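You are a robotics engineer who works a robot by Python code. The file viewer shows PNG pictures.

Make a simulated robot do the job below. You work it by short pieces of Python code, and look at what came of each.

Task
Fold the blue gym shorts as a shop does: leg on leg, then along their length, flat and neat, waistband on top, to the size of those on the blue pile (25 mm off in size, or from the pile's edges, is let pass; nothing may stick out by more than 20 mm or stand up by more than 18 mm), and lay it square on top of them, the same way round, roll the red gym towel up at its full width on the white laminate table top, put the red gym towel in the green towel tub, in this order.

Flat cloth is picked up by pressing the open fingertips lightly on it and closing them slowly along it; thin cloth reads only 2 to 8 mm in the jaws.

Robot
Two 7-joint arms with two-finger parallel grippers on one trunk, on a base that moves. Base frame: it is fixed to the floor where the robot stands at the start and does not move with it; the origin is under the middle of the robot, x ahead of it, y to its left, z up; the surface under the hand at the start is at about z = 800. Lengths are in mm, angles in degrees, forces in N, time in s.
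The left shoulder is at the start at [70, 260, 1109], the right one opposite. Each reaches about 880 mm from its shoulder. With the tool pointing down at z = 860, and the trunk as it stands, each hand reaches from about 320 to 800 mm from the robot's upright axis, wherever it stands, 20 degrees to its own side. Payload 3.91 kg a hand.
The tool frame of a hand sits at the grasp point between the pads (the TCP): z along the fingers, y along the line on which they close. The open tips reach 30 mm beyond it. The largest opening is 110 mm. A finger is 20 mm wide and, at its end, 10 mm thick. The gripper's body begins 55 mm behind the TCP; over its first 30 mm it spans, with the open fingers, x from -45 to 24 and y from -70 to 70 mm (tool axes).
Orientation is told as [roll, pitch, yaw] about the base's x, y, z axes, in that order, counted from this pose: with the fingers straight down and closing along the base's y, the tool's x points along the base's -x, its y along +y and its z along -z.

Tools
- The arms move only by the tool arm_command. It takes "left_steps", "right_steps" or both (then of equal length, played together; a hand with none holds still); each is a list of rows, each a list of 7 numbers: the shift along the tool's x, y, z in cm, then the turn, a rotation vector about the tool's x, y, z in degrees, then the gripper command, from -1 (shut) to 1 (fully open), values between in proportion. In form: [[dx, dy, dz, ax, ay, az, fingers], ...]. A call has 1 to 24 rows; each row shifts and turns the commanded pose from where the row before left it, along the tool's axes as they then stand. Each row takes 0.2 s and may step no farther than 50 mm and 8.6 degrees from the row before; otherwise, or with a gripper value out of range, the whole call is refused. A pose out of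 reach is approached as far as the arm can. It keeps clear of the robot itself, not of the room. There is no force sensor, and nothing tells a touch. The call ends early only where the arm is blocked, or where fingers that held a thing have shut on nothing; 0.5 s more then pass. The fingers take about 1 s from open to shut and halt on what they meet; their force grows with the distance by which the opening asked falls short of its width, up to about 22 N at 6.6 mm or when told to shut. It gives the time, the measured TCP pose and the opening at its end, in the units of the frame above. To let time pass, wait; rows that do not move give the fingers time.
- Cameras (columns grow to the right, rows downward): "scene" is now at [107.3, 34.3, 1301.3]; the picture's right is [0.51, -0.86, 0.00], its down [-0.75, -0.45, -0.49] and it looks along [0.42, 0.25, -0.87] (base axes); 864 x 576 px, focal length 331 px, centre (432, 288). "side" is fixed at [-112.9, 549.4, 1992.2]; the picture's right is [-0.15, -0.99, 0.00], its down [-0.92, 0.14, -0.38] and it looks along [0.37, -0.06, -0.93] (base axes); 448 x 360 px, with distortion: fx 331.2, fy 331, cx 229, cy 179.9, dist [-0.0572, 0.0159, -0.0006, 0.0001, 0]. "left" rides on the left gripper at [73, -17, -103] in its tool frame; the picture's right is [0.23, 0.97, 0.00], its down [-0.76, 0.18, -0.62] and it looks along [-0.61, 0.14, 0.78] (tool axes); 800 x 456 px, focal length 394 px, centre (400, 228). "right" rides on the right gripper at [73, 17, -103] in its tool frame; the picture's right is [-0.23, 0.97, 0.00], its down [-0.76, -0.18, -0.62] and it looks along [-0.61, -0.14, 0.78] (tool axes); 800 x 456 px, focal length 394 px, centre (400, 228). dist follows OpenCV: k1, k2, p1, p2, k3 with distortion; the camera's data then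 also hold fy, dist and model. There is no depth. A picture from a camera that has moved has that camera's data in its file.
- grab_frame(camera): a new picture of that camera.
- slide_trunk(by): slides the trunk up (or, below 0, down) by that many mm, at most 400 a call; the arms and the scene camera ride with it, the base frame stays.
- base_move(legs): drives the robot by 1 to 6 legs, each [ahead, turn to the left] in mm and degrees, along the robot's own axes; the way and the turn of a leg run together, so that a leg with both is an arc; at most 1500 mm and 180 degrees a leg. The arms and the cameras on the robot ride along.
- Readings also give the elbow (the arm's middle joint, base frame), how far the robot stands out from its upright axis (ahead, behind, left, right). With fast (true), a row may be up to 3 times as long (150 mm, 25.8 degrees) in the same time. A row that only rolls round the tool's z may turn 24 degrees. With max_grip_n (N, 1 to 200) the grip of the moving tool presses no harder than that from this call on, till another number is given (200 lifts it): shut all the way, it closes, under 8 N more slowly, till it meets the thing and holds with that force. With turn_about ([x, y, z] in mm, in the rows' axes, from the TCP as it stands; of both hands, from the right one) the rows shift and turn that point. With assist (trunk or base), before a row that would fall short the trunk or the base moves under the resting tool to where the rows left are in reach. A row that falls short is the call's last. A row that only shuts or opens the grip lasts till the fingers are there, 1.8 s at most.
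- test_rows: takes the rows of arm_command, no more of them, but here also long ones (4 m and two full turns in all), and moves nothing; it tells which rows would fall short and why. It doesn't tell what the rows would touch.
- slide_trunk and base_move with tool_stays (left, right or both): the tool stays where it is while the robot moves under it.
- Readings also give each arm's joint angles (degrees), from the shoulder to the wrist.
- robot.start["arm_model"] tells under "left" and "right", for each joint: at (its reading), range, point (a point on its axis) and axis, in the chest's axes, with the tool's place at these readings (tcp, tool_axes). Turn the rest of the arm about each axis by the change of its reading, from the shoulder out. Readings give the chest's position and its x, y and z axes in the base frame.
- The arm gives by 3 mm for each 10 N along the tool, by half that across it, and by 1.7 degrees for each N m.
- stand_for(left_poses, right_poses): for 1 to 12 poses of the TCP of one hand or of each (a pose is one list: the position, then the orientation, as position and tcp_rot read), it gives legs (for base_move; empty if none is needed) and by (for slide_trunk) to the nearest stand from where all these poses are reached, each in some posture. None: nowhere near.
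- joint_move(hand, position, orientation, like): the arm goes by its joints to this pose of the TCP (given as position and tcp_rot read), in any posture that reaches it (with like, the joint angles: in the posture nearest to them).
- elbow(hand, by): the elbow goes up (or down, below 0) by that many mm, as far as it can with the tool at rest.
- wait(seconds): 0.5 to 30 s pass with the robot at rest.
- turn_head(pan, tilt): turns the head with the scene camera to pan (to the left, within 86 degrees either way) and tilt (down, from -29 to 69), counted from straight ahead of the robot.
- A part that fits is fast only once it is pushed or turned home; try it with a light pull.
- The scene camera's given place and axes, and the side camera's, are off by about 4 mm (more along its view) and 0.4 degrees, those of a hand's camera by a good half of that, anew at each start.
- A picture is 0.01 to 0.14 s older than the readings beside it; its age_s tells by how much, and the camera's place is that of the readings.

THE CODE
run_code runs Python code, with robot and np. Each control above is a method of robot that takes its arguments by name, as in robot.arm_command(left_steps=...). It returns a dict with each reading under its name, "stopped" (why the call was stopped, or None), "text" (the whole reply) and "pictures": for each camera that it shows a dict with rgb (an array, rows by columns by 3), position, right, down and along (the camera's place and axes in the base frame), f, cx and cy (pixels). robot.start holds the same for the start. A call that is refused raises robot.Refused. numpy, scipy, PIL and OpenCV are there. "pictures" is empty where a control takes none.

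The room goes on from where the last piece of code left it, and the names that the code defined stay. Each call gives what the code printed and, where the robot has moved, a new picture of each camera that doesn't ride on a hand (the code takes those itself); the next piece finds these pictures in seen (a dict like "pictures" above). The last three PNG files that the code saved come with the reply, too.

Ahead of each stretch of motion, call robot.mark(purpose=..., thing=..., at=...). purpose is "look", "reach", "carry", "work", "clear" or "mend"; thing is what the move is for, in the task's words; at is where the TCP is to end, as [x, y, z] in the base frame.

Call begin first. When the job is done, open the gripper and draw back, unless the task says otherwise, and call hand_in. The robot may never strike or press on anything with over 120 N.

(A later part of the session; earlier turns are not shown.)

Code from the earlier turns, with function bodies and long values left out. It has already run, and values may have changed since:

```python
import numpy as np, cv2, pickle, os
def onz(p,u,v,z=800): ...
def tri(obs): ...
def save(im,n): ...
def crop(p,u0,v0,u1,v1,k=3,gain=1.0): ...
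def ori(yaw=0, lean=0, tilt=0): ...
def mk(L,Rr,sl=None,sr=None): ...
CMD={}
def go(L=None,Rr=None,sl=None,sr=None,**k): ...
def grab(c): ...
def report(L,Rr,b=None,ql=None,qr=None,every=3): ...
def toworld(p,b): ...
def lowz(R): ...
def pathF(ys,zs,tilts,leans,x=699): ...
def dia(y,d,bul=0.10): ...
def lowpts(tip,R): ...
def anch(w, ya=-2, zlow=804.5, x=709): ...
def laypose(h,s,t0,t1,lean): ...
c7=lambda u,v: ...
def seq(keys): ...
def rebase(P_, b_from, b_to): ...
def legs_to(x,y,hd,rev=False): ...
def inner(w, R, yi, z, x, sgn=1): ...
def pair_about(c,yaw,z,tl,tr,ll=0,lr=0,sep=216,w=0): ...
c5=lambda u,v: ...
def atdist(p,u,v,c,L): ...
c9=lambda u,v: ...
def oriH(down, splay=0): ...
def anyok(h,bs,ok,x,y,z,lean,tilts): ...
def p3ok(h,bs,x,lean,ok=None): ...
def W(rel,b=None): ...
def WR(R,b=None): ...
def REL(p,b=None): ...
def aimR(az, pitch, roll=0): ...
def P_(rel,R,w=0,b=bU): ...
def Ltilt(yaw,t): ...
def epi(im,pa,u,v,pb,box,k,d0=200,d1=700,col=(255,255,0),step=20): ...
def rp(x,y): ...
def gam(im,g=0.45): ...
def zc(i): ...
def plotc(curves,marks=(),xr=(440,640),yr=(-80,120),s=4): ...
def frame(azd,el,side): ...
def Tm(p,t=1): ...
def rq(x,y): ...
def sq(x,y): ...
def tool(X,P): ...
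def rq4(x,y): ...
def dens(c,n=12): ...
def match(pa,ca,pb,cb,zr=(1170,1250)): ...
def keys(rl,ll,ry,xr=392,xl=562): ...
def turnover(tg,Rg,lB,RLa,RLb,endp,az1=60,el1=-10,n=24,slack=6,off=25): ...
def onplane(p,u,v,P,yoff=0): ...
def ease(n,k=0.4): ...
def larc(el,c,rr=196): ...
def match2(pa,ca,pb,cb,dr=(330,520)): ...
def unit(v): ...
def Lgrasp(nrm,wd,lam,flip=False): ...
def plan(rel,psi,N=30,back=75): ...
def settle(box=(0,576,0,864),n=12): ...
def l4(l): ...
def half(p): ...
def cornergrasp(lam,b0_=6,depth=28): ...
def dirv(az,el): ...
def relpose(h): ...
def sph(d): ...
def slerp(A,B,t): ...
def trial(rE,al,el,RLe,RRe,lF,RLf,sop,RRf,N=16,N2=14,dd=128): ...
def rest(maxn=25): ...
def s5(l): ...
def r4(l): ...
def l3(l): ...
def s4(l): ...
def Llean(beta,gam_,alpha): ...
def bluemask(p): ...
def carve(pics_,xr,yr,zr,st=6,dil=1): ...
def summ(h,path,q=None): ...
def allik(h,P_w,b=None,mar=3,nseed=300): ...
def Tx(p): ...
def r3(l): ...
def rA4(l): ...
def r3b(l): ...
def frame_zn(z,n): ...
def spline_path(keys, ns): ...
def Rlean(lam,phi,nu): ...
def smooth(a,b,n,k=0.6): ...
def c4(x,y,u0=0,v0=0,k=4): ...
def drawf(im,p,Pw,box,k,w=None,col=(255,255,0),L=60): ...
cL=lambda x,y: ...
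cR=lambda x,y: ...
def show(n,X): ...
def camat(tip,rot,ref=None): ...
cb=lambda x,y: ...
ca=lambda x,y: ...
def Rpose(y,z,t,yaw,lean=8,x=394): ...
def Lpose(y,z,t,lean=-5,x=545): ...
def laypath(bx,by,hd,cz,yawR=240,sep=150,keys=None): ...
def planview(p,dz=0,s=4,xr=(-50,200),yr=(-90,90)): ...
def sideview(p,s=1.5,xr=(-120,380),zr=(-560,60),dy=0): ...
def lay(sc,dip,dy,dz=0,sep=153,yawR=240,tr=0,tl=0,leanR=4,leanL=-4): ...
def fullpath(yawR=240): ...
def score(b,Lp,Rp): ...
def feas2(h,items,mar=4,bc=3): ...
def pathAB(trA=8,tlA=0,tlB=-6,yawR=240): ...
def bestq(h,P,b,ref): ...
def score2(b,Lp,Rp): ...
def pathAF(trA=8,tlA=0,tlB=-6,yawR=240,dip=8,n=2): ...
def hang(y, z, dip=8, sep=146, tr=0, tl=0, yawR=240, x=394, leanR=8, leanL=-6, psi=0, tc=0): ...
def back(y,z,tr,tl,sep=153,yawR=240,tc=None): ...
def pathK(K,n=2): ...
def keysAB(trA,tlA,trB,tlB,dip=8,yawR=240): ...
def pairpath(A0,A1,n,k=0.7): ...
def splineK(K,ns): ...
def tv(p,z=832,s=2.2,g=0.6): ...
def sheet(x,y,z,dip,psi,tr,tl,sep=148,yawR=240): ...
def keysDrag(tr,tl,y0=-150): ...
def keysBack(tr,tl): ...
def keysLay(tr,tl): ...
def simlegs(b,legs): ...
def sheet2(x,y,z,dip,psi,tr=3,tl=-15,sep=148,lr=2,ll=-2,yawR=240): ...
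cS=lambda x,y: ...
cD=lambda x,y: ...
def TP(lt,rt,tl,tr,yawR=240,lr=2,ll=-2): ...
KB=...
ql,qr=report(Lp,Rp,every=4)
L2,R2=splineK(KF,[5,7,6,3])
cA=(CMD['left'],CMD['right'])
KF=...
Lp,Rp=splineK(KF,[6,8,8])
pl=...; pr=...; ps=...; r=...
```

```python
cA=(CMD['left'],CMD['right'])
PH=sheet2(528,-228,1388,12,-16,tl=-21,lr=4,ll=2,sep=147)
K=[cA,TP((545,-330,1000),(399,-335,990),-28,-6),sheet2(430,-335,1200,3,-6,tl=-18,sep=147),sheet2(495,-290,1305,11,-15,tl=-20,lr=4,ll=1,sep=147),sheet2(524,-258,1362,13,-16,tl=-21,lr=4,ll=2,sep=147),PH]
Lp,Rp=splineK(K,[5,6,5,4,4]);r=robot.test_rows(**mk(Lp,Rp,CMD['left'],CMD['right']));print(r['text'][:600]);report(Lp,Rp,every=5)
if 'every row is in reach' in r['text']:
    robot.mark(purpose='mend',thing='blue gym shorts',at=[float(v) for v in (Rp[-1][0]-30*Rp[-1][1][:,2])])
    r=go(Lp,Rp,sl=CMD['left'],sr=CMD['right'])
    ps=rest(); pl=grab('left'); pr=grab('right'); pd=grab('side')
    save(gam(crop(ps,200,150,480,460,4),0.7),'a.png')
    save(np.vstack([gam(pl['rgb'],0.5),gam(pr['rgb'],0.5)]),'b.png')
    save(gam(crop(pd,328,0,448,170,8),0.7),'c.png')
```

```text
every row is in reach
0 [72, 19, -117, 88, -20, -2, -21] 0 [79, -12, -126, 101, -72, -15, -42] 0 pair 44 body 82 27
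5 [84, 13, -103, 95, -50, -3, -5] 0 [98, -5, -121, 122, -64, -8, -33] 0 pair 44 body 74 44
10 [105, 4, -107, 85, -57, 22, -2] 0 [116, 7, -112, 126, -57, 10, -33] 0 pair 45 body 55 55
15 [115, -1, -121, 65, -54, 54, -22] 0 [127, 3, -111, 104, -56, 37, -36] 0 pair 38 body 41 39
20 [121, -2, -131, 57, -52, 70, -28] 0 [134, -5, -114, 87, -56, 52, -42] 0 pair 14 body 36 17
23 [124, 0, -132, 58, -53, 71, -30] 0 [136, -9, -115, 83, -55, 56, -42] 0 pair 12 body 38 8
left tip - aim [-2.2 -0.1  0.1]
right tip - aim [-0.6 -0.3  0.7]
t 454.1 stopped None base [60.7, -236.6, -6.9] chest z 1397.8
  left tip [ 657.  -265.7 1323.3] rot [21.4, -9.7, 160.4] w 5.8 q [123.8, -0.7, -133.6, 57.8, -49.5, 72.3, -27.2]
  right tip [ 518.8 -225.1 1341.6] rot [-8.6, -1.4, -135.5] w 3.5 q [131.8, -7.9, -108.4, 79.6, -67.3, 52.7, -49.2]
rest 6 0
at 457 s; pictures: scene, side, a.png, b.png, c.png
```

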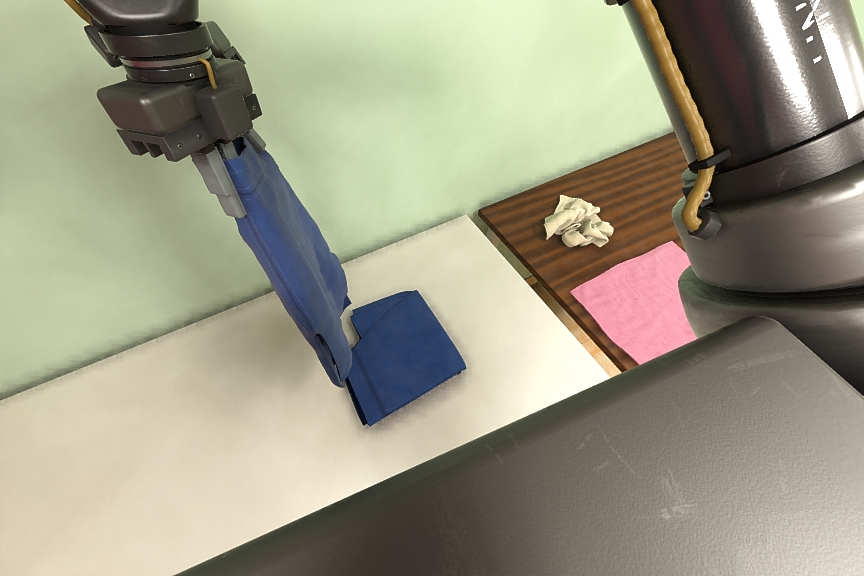

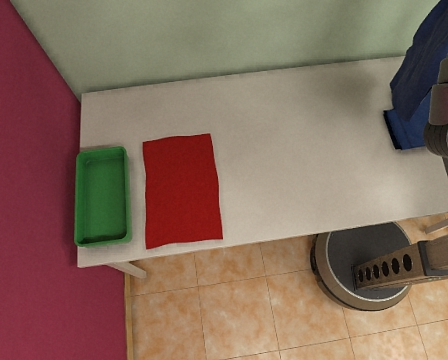

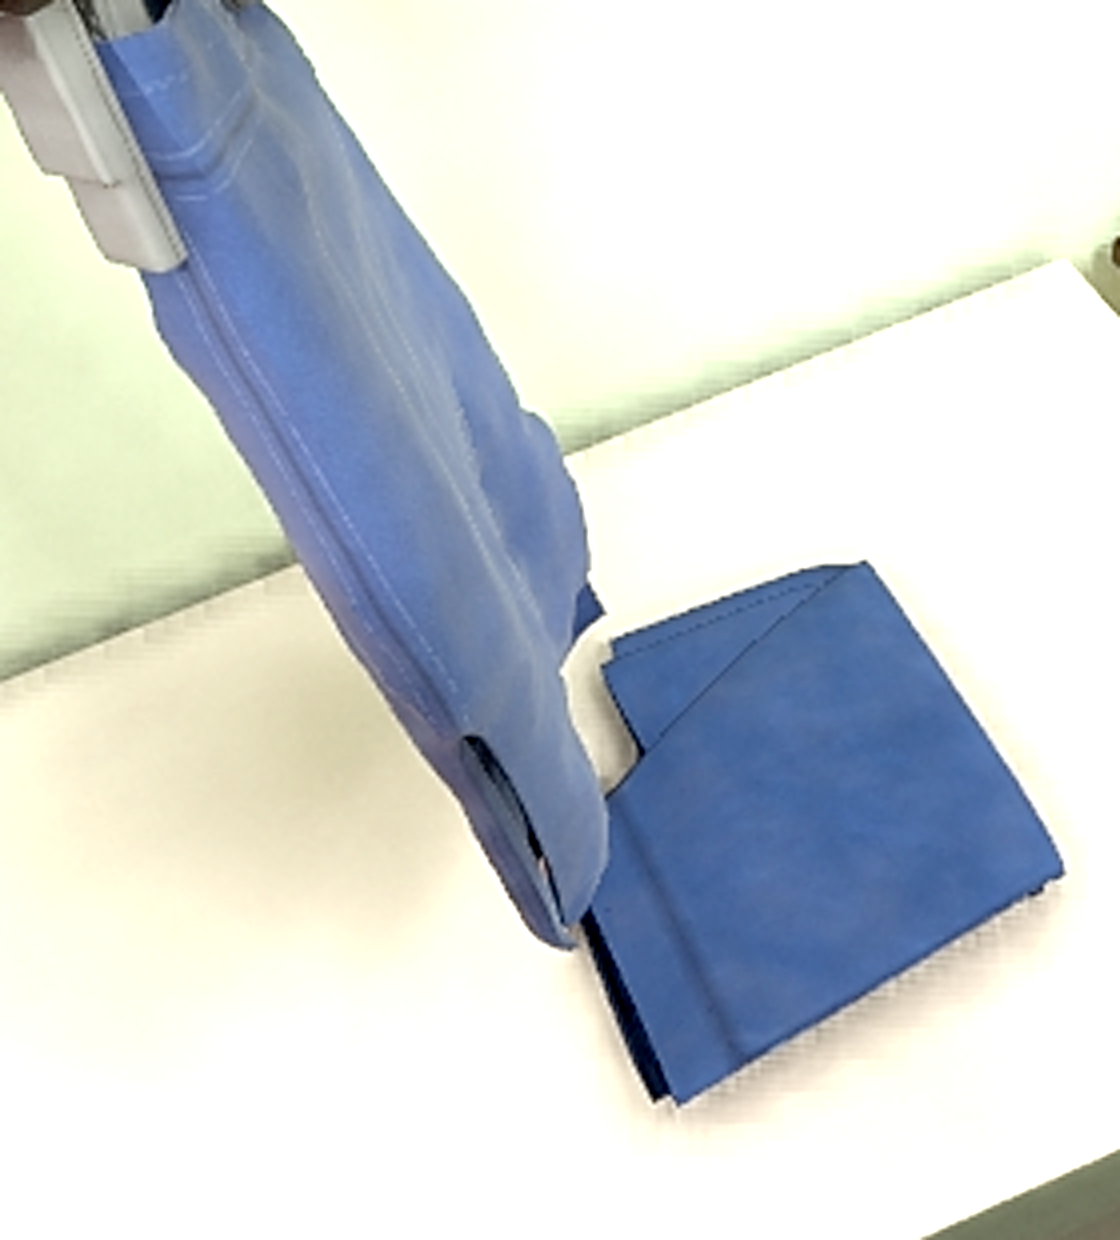

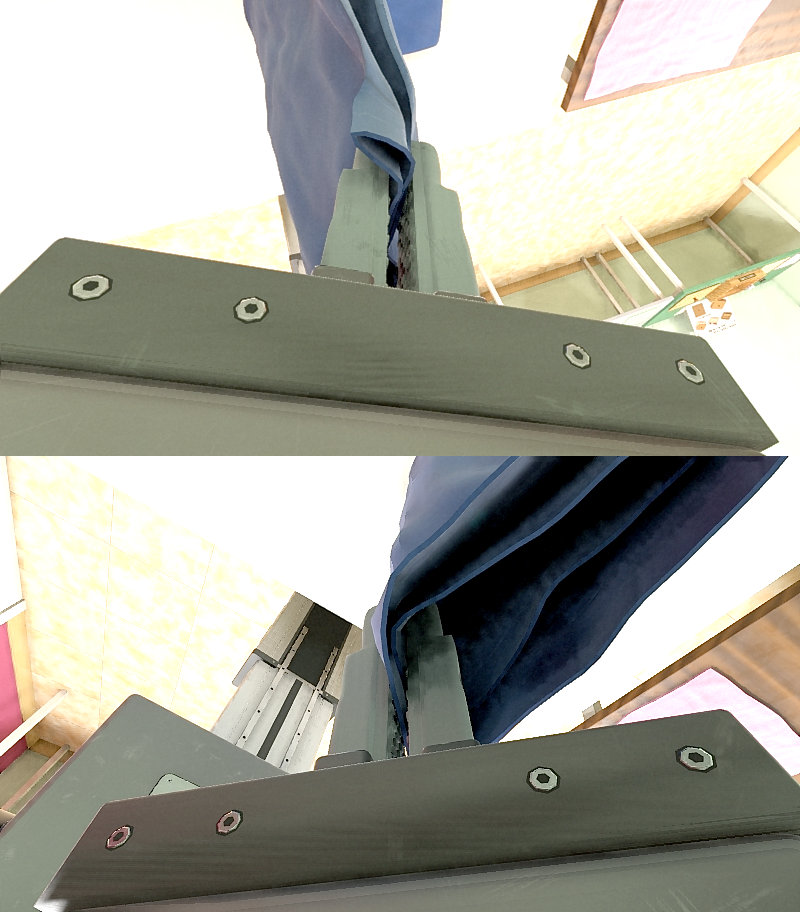

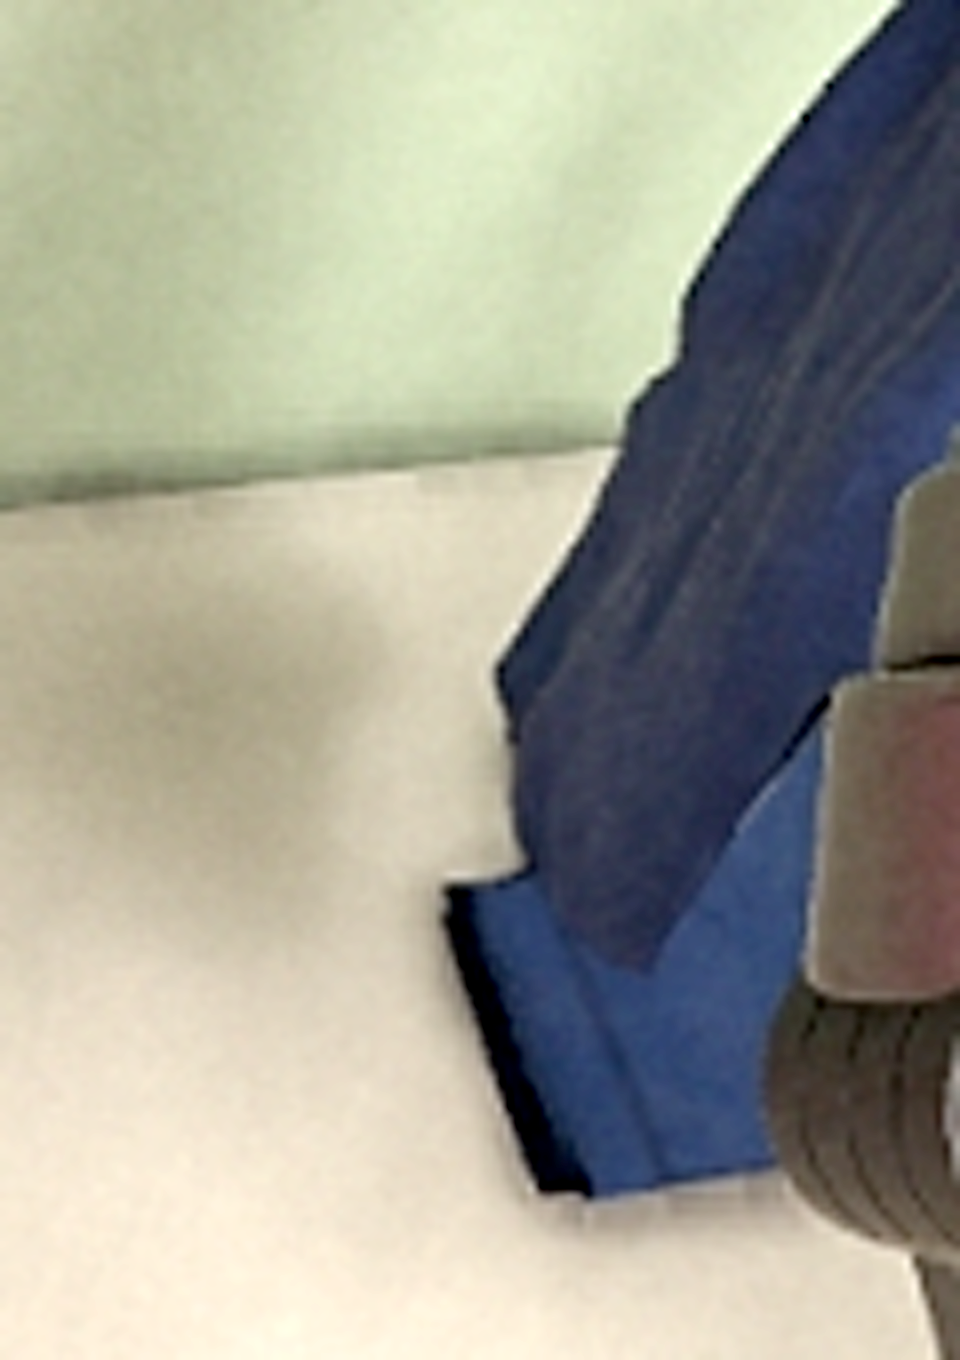

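```python
cS=lambda x,y:(200+x/4,150+y/4);cD=lambda x,y:(328+x/8,y/8)
print('inner',tri([(ps,*cS(572,945)),(pd,*cD(648,970))]),'far outer',onz(ps,*cS(603,613),858).round(),'near outer',onz(pd,*cD(497,680),860).round())
cA=(CMD['left'],CMD['right']);s_=dict(sep=147)
K=[cA,sheet2(529,-224,1362,12,-16,tl=-21,lr=4,ll=2,**s_),sheet2(526,-239,1335,12,-17,tl=-21,lr=4,ll=2,**s_),sheet2(502,-271,1285,10,-18,tl=-20,lr=4,ll=1,**s_),sheet2(467,-316,1268,5,-12,tl=-18,lr=3,ll=-1,**s_),sheet2(431,-366,1258,1,-7,tl=-16,**s_),sheet2(419,-386,1257,0,-6,tl=-17,**s_)]
Lp,Rp=splineK(K,[3,3,6,5,4,3]);r=robot.test_rows(**mk(Lp,Rp,CMD['left'],CMD['right']));print(r['text'][:400])
if 'every row is in reach' in r['text']:
    robot.mark(purpose='carry',thing='blue gym shorts',at=[float(v) for v in (Rp[-1][0]-30*Rp[-1][1][:,2])])
    r=go(Lp,Rp,sl=CMD['left'],sr=CMD['right'])
    ps=rest(); pl=grab('left'); pr=grab('right'); pd=grab('side')
    save(gam(crop(ps,260,200,500,450,5),0.7),'a.png')
    save(np.hstack([tv(ps),tv(pl)]),'b.png')
    save(gam(crop(pd,348,20,448,170,8),0.6),'c.png')
```

```text
inner (array([ 450.7, -224.1,  933.7]), [1.1, 1.1]) far outer [ 684. -314.  858.] near outer [ 673. -261.  860.]
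every row is in reach
left tip - aim [-1.8 -0.9 -1.3]
right tip - aim [-0.2 -1.5  0.4]
t 462.6 stopped None base [60.7, -236.6, -6.9] chest z 1397.9
  left tip [ 563.4 -402.2 1220.7] rot [16.9, -2.0, 173.1] w 5.8 q [114.8, -5.4, -110.4, 79.8, -52.4, 30.2, 5.2]
  right tip [ 419.3 -386.9 1209.5] rot [0.0, 3.6, -125.8] w 3.5 q [123.0, 17.8, -107.2, 133.9, -61.3, 15.3, -34.9]
rest 2 0
at 464 s; pictures: scene, side, a.png, b.png, c.png
```

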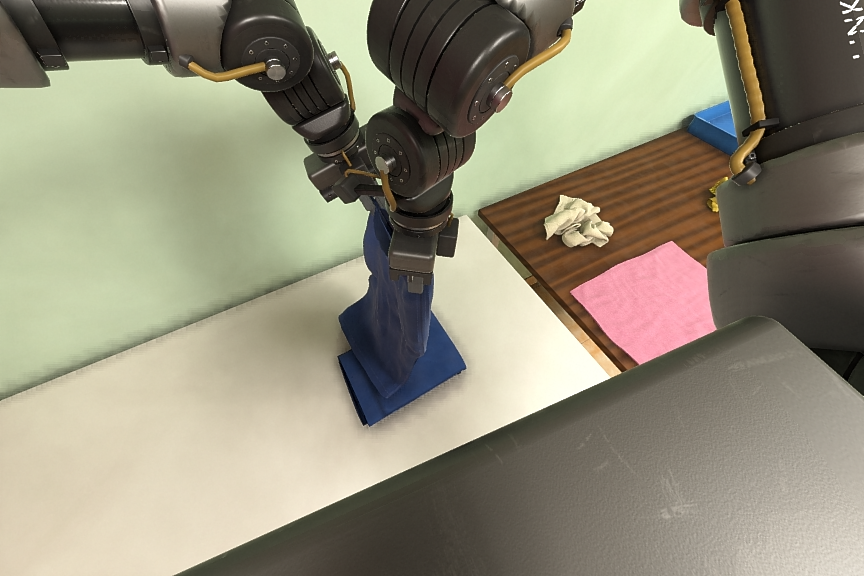

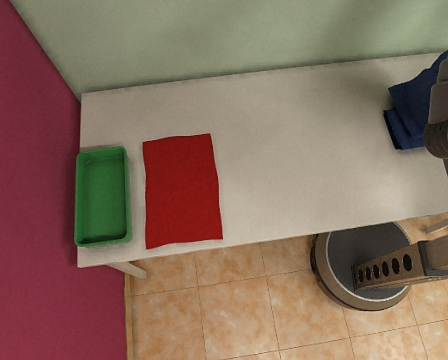

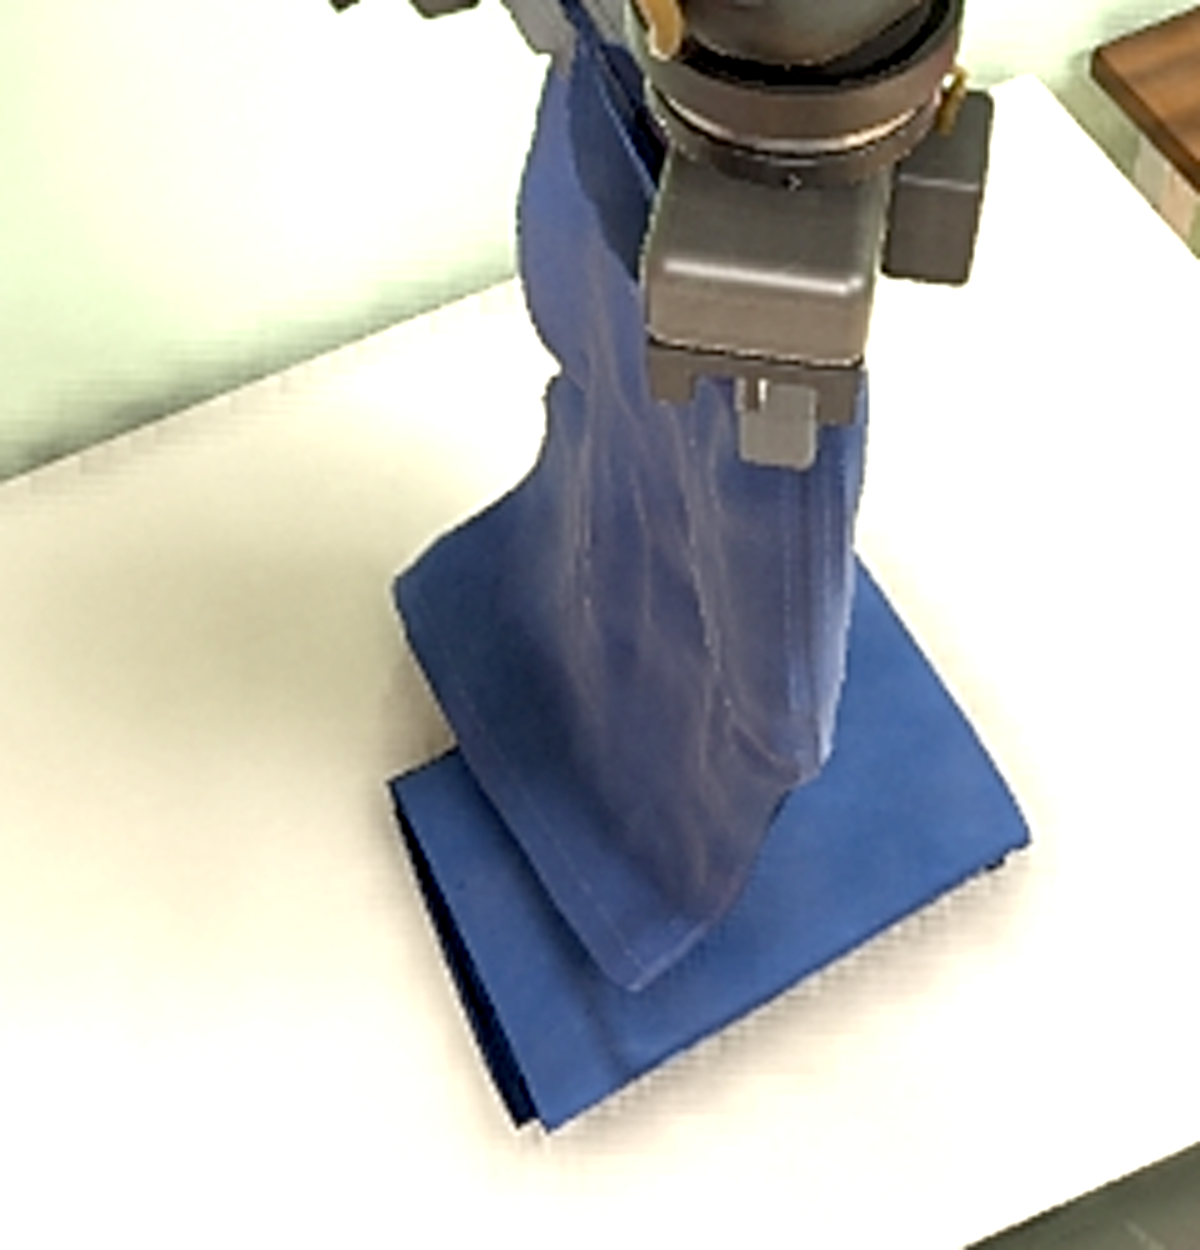

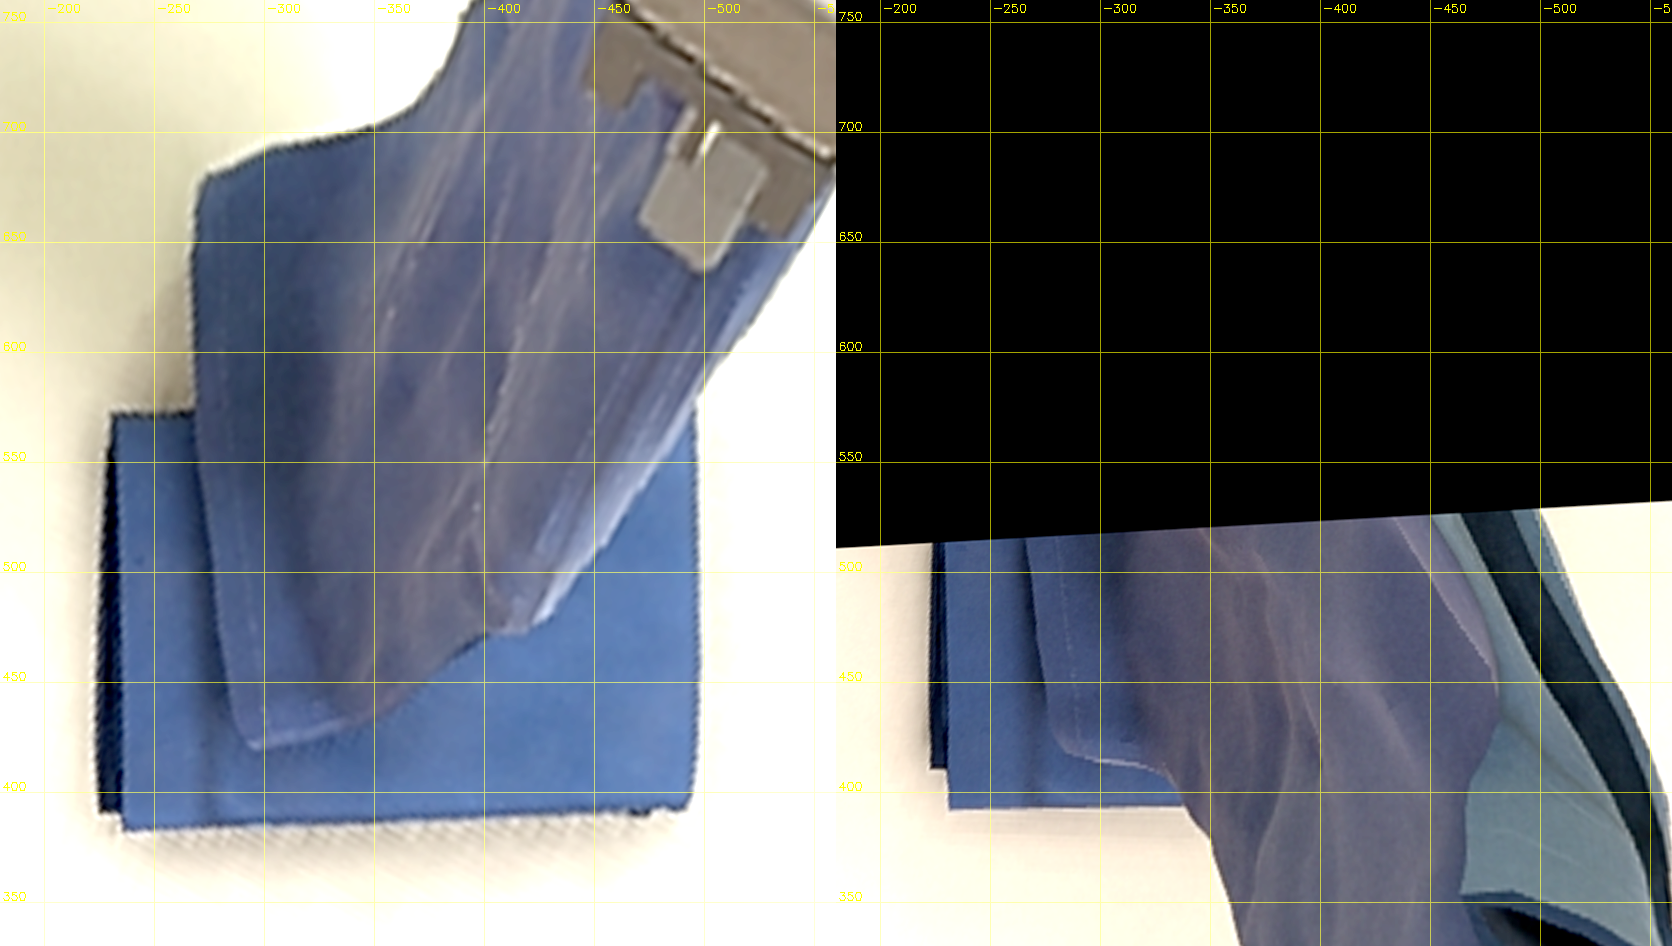

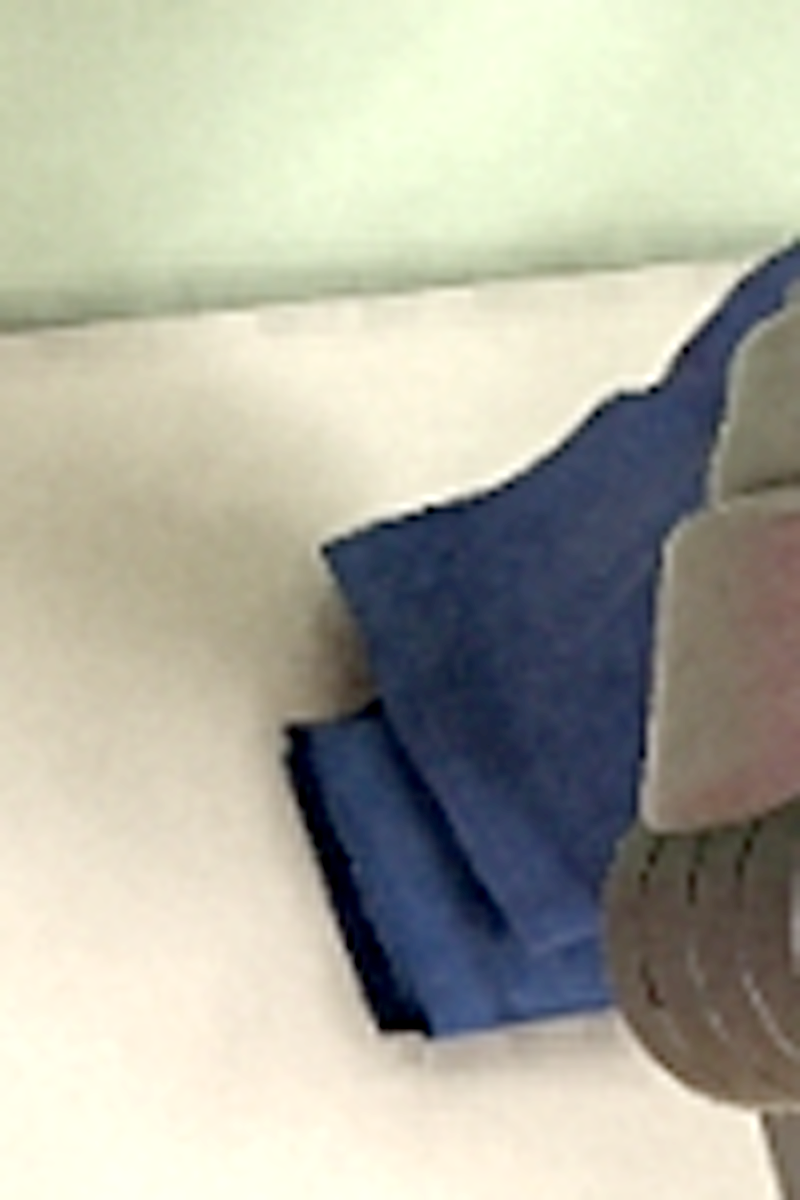

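```python
cA=(CMD['left'],CMD['right']);print(cA[0][0].round(),cA[1][0].round())
KB=[cA,TP((557,-433,1220),(412,-405,1207),-18,3),TP((550,-468,1160),(404,-455,1145),-23,2),TP((546,-503,1098),(399,-502,1078),-27,0),TP((546,-499,1078),(399,-499,1057),-27,-2)]
Lp,Rp=splineK(KB,[6,6,6,3]);r=robot.test_rows(**mk(Lp,Rp,CMD['left'],CMD['right']));print(r['text'][:600])
print([round(np.linalg.norm(a[0]-(c[0]-13*c[1][:,2]))) for a,c in zip(Lp,Rp)])
if 'every row is in reach' in r['text']:
    r=go(Lp,Rp,sl=CMD['left'],sr=CMD['right'])
    ps=rest(); pl=grab('left'); pr=grab('right'); pd=grab('side')
    save(gam(crop(ps,320,220,560,450,5),0.7),'a.png')
    save(np.hstack([tv(ps),tv(pl)]),'b.png')
    save(gam(crop(pd,348,20,448,170,8),0.6),'c.png')
```

```text
[ 565. -401. 1222.] [ 420. -385. 1209.]
every row is in reach
[147, 147, 148, 148, 148, 148, 148, 148, 148, 147, 147, 147, 147, 147, 147, 147, 148, 148, 148, 148, 148]
left tip - aim [-1.9 -0.3 -1.3]
right tip - aim [ 0.1 -0.3  0. ]
t 468.2 stopped None base [60.7, -236.6, -6.9] chest z 1399.3
  left tip [ 544.1 -499.3 1076.7] rot [26.9, -1.9, 178.9] w 5.8 q [95.2, -14.2, -114.1, 70.5, -39.9, 12.3, 8.7]
  right tip [ 399.1 -499.3 1057. ] rot [2.6, -0.3, -119.8] w 3.5 q [102.6, 28.8, -121.8, 136.9, -65.9, -12.3, -54.1]
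rest 1 0
at 469 s; pictures: scene, side, a.png, b.png, c.png
```

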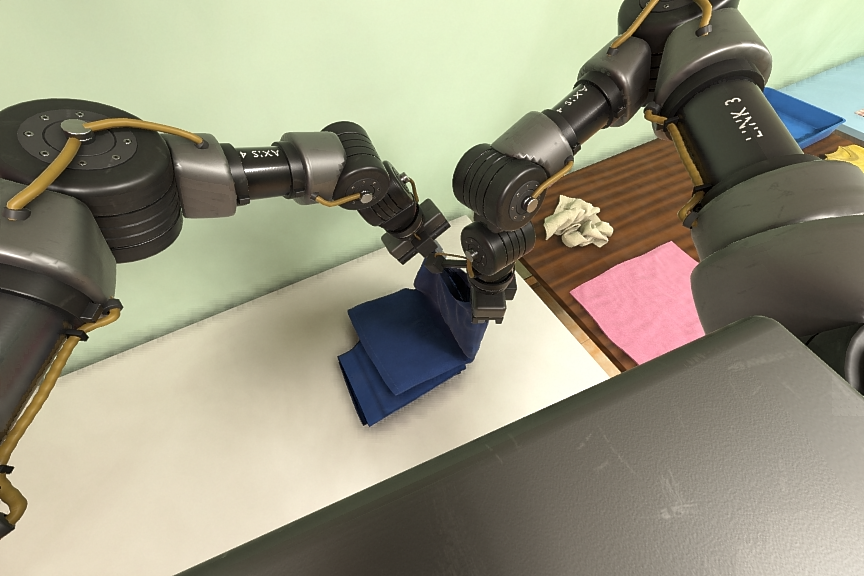

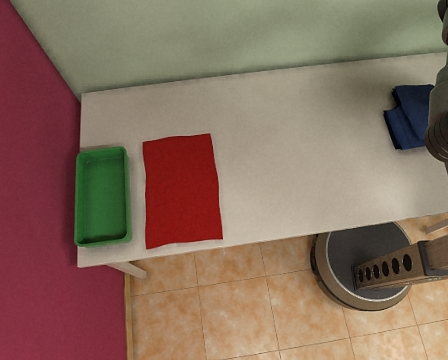

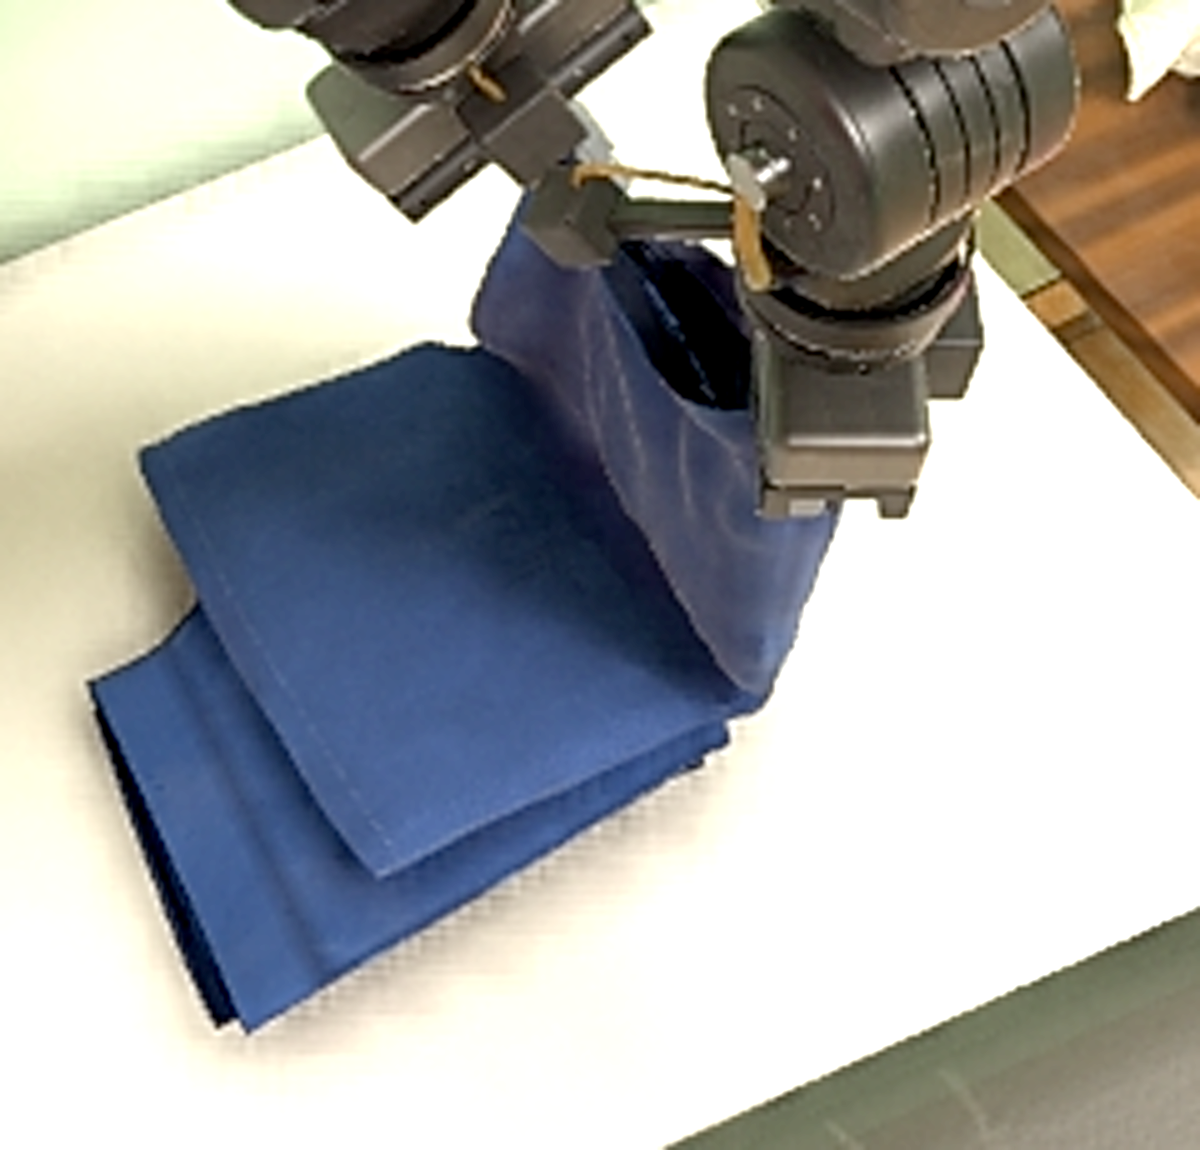

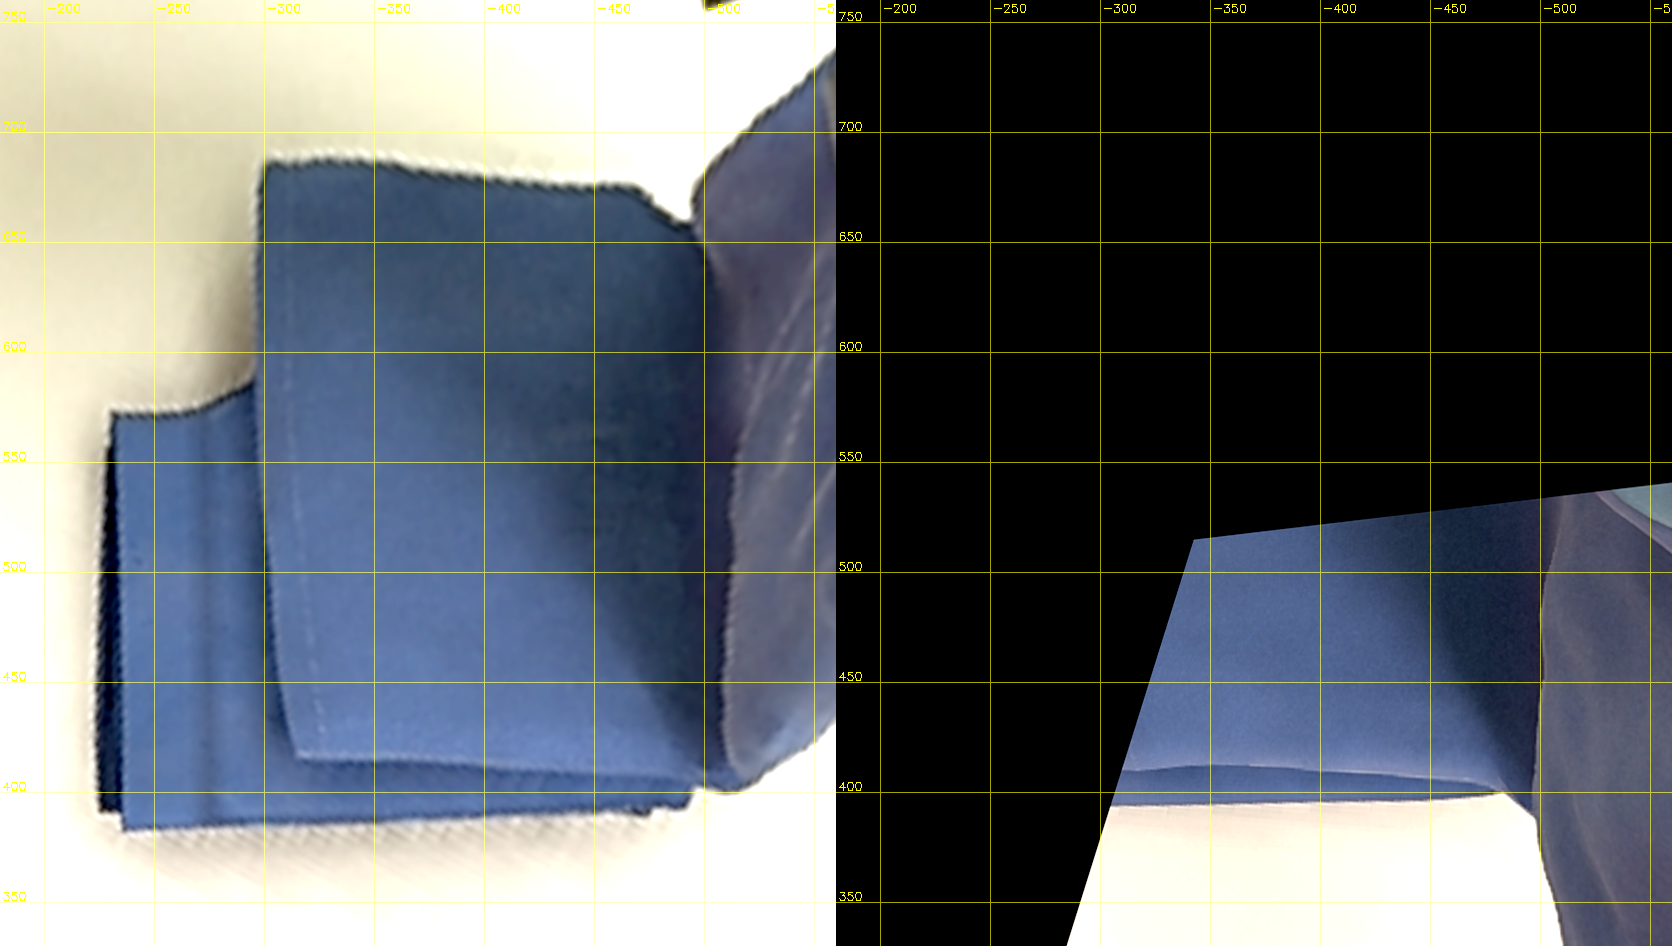

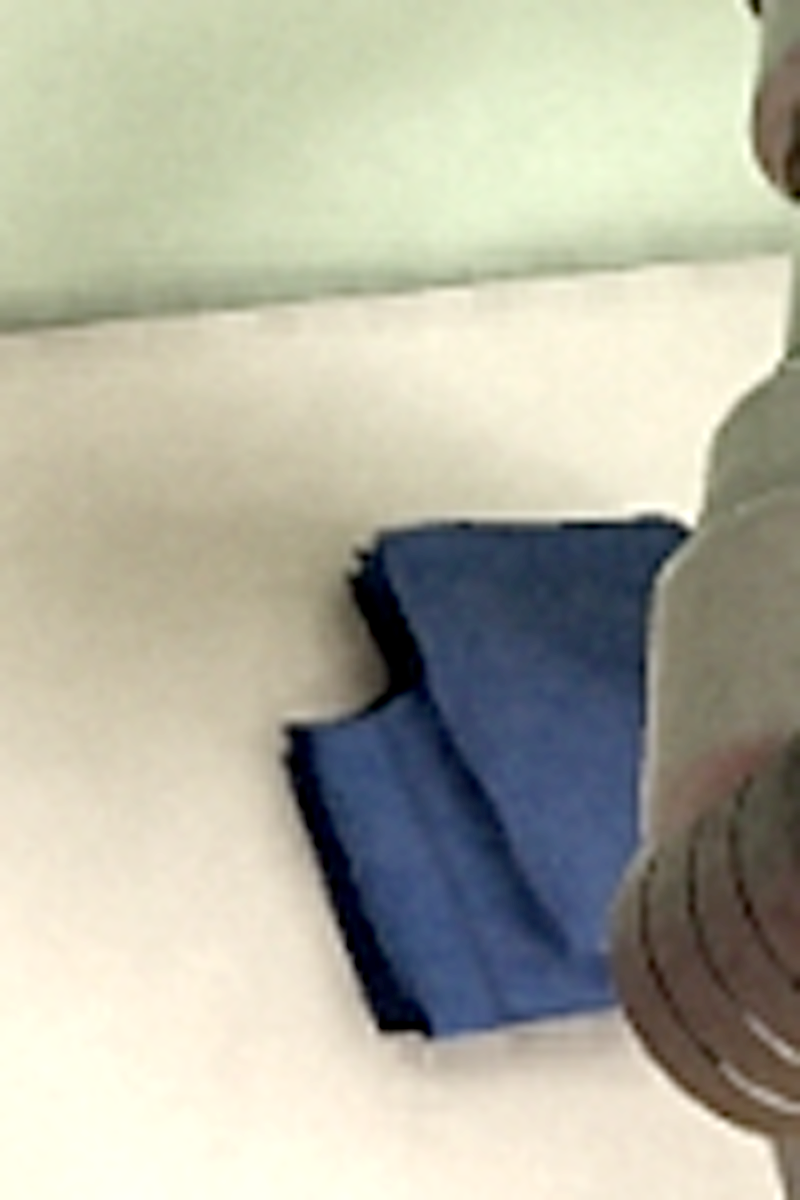

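```python
cA=(CMD['left'],CMD['right'])
KF=[cA,TP((546,-440,1018),(399,-445,1003),-30,-6),TP((544,-356,943),(398,-366,930),-35,-10),TP((541,-288,878),(396,-305,872),-41,-14)]
Lp,Rp=splineK(KF,[6,8,8]);r=robot.test_rows(**mk(Lp,Rp,CMD['left'],CMD['right']));print(r['text'][:600])
if 'every row is in reach' in r['text']:
    robot.mark(purpose='work',thing='blue gym shorts',at=[float(v) for v in (Rp[-1][0]-30*Rp[-1][1][:,2])])
    r=go(Lp,Rp,sl=CMD['left'],sr=CMD['right'])
    ps=rest(); pl=grab('left'); pr=grab('right'); pd=grab('side')
    save(gam(crop(ps,290,220,530,450,5),0.7),'a.png')
    save(np.hstack([tv(ps,842),tv(pl,842)]),'b.png')
    save(np.vstack([gam(pl['rgb'],0.5),gam(pr['rgb'],0.5)]),'c.png')
```

```text
every row is in reach
left tip - aim [-2.8 -0.1 -1.1]
right tip - aim [ 1.4 -0.5 -0. ]
t 473.5 stopped None base [60.7, -236.6, -6.9] chest z 1397.8
  left tip [ 538.2 -288.1  876.9] rot [40.9, -1.7, 178.2] w 5.8 q [70.5, 19.1, -123.8, 85.0, -10.7, 1.7, -22.9]
  right tip [ 397.4 -305.5  872. ] rot [8.8, -10.7, -120.4] w 3.5 q [75.7, -15.4, -128.4, 93.7, -70.5, -14.8, -44.6]
rest 0 0
at 474 s; pictures: scene, side, a.png, b.png, c.png
```

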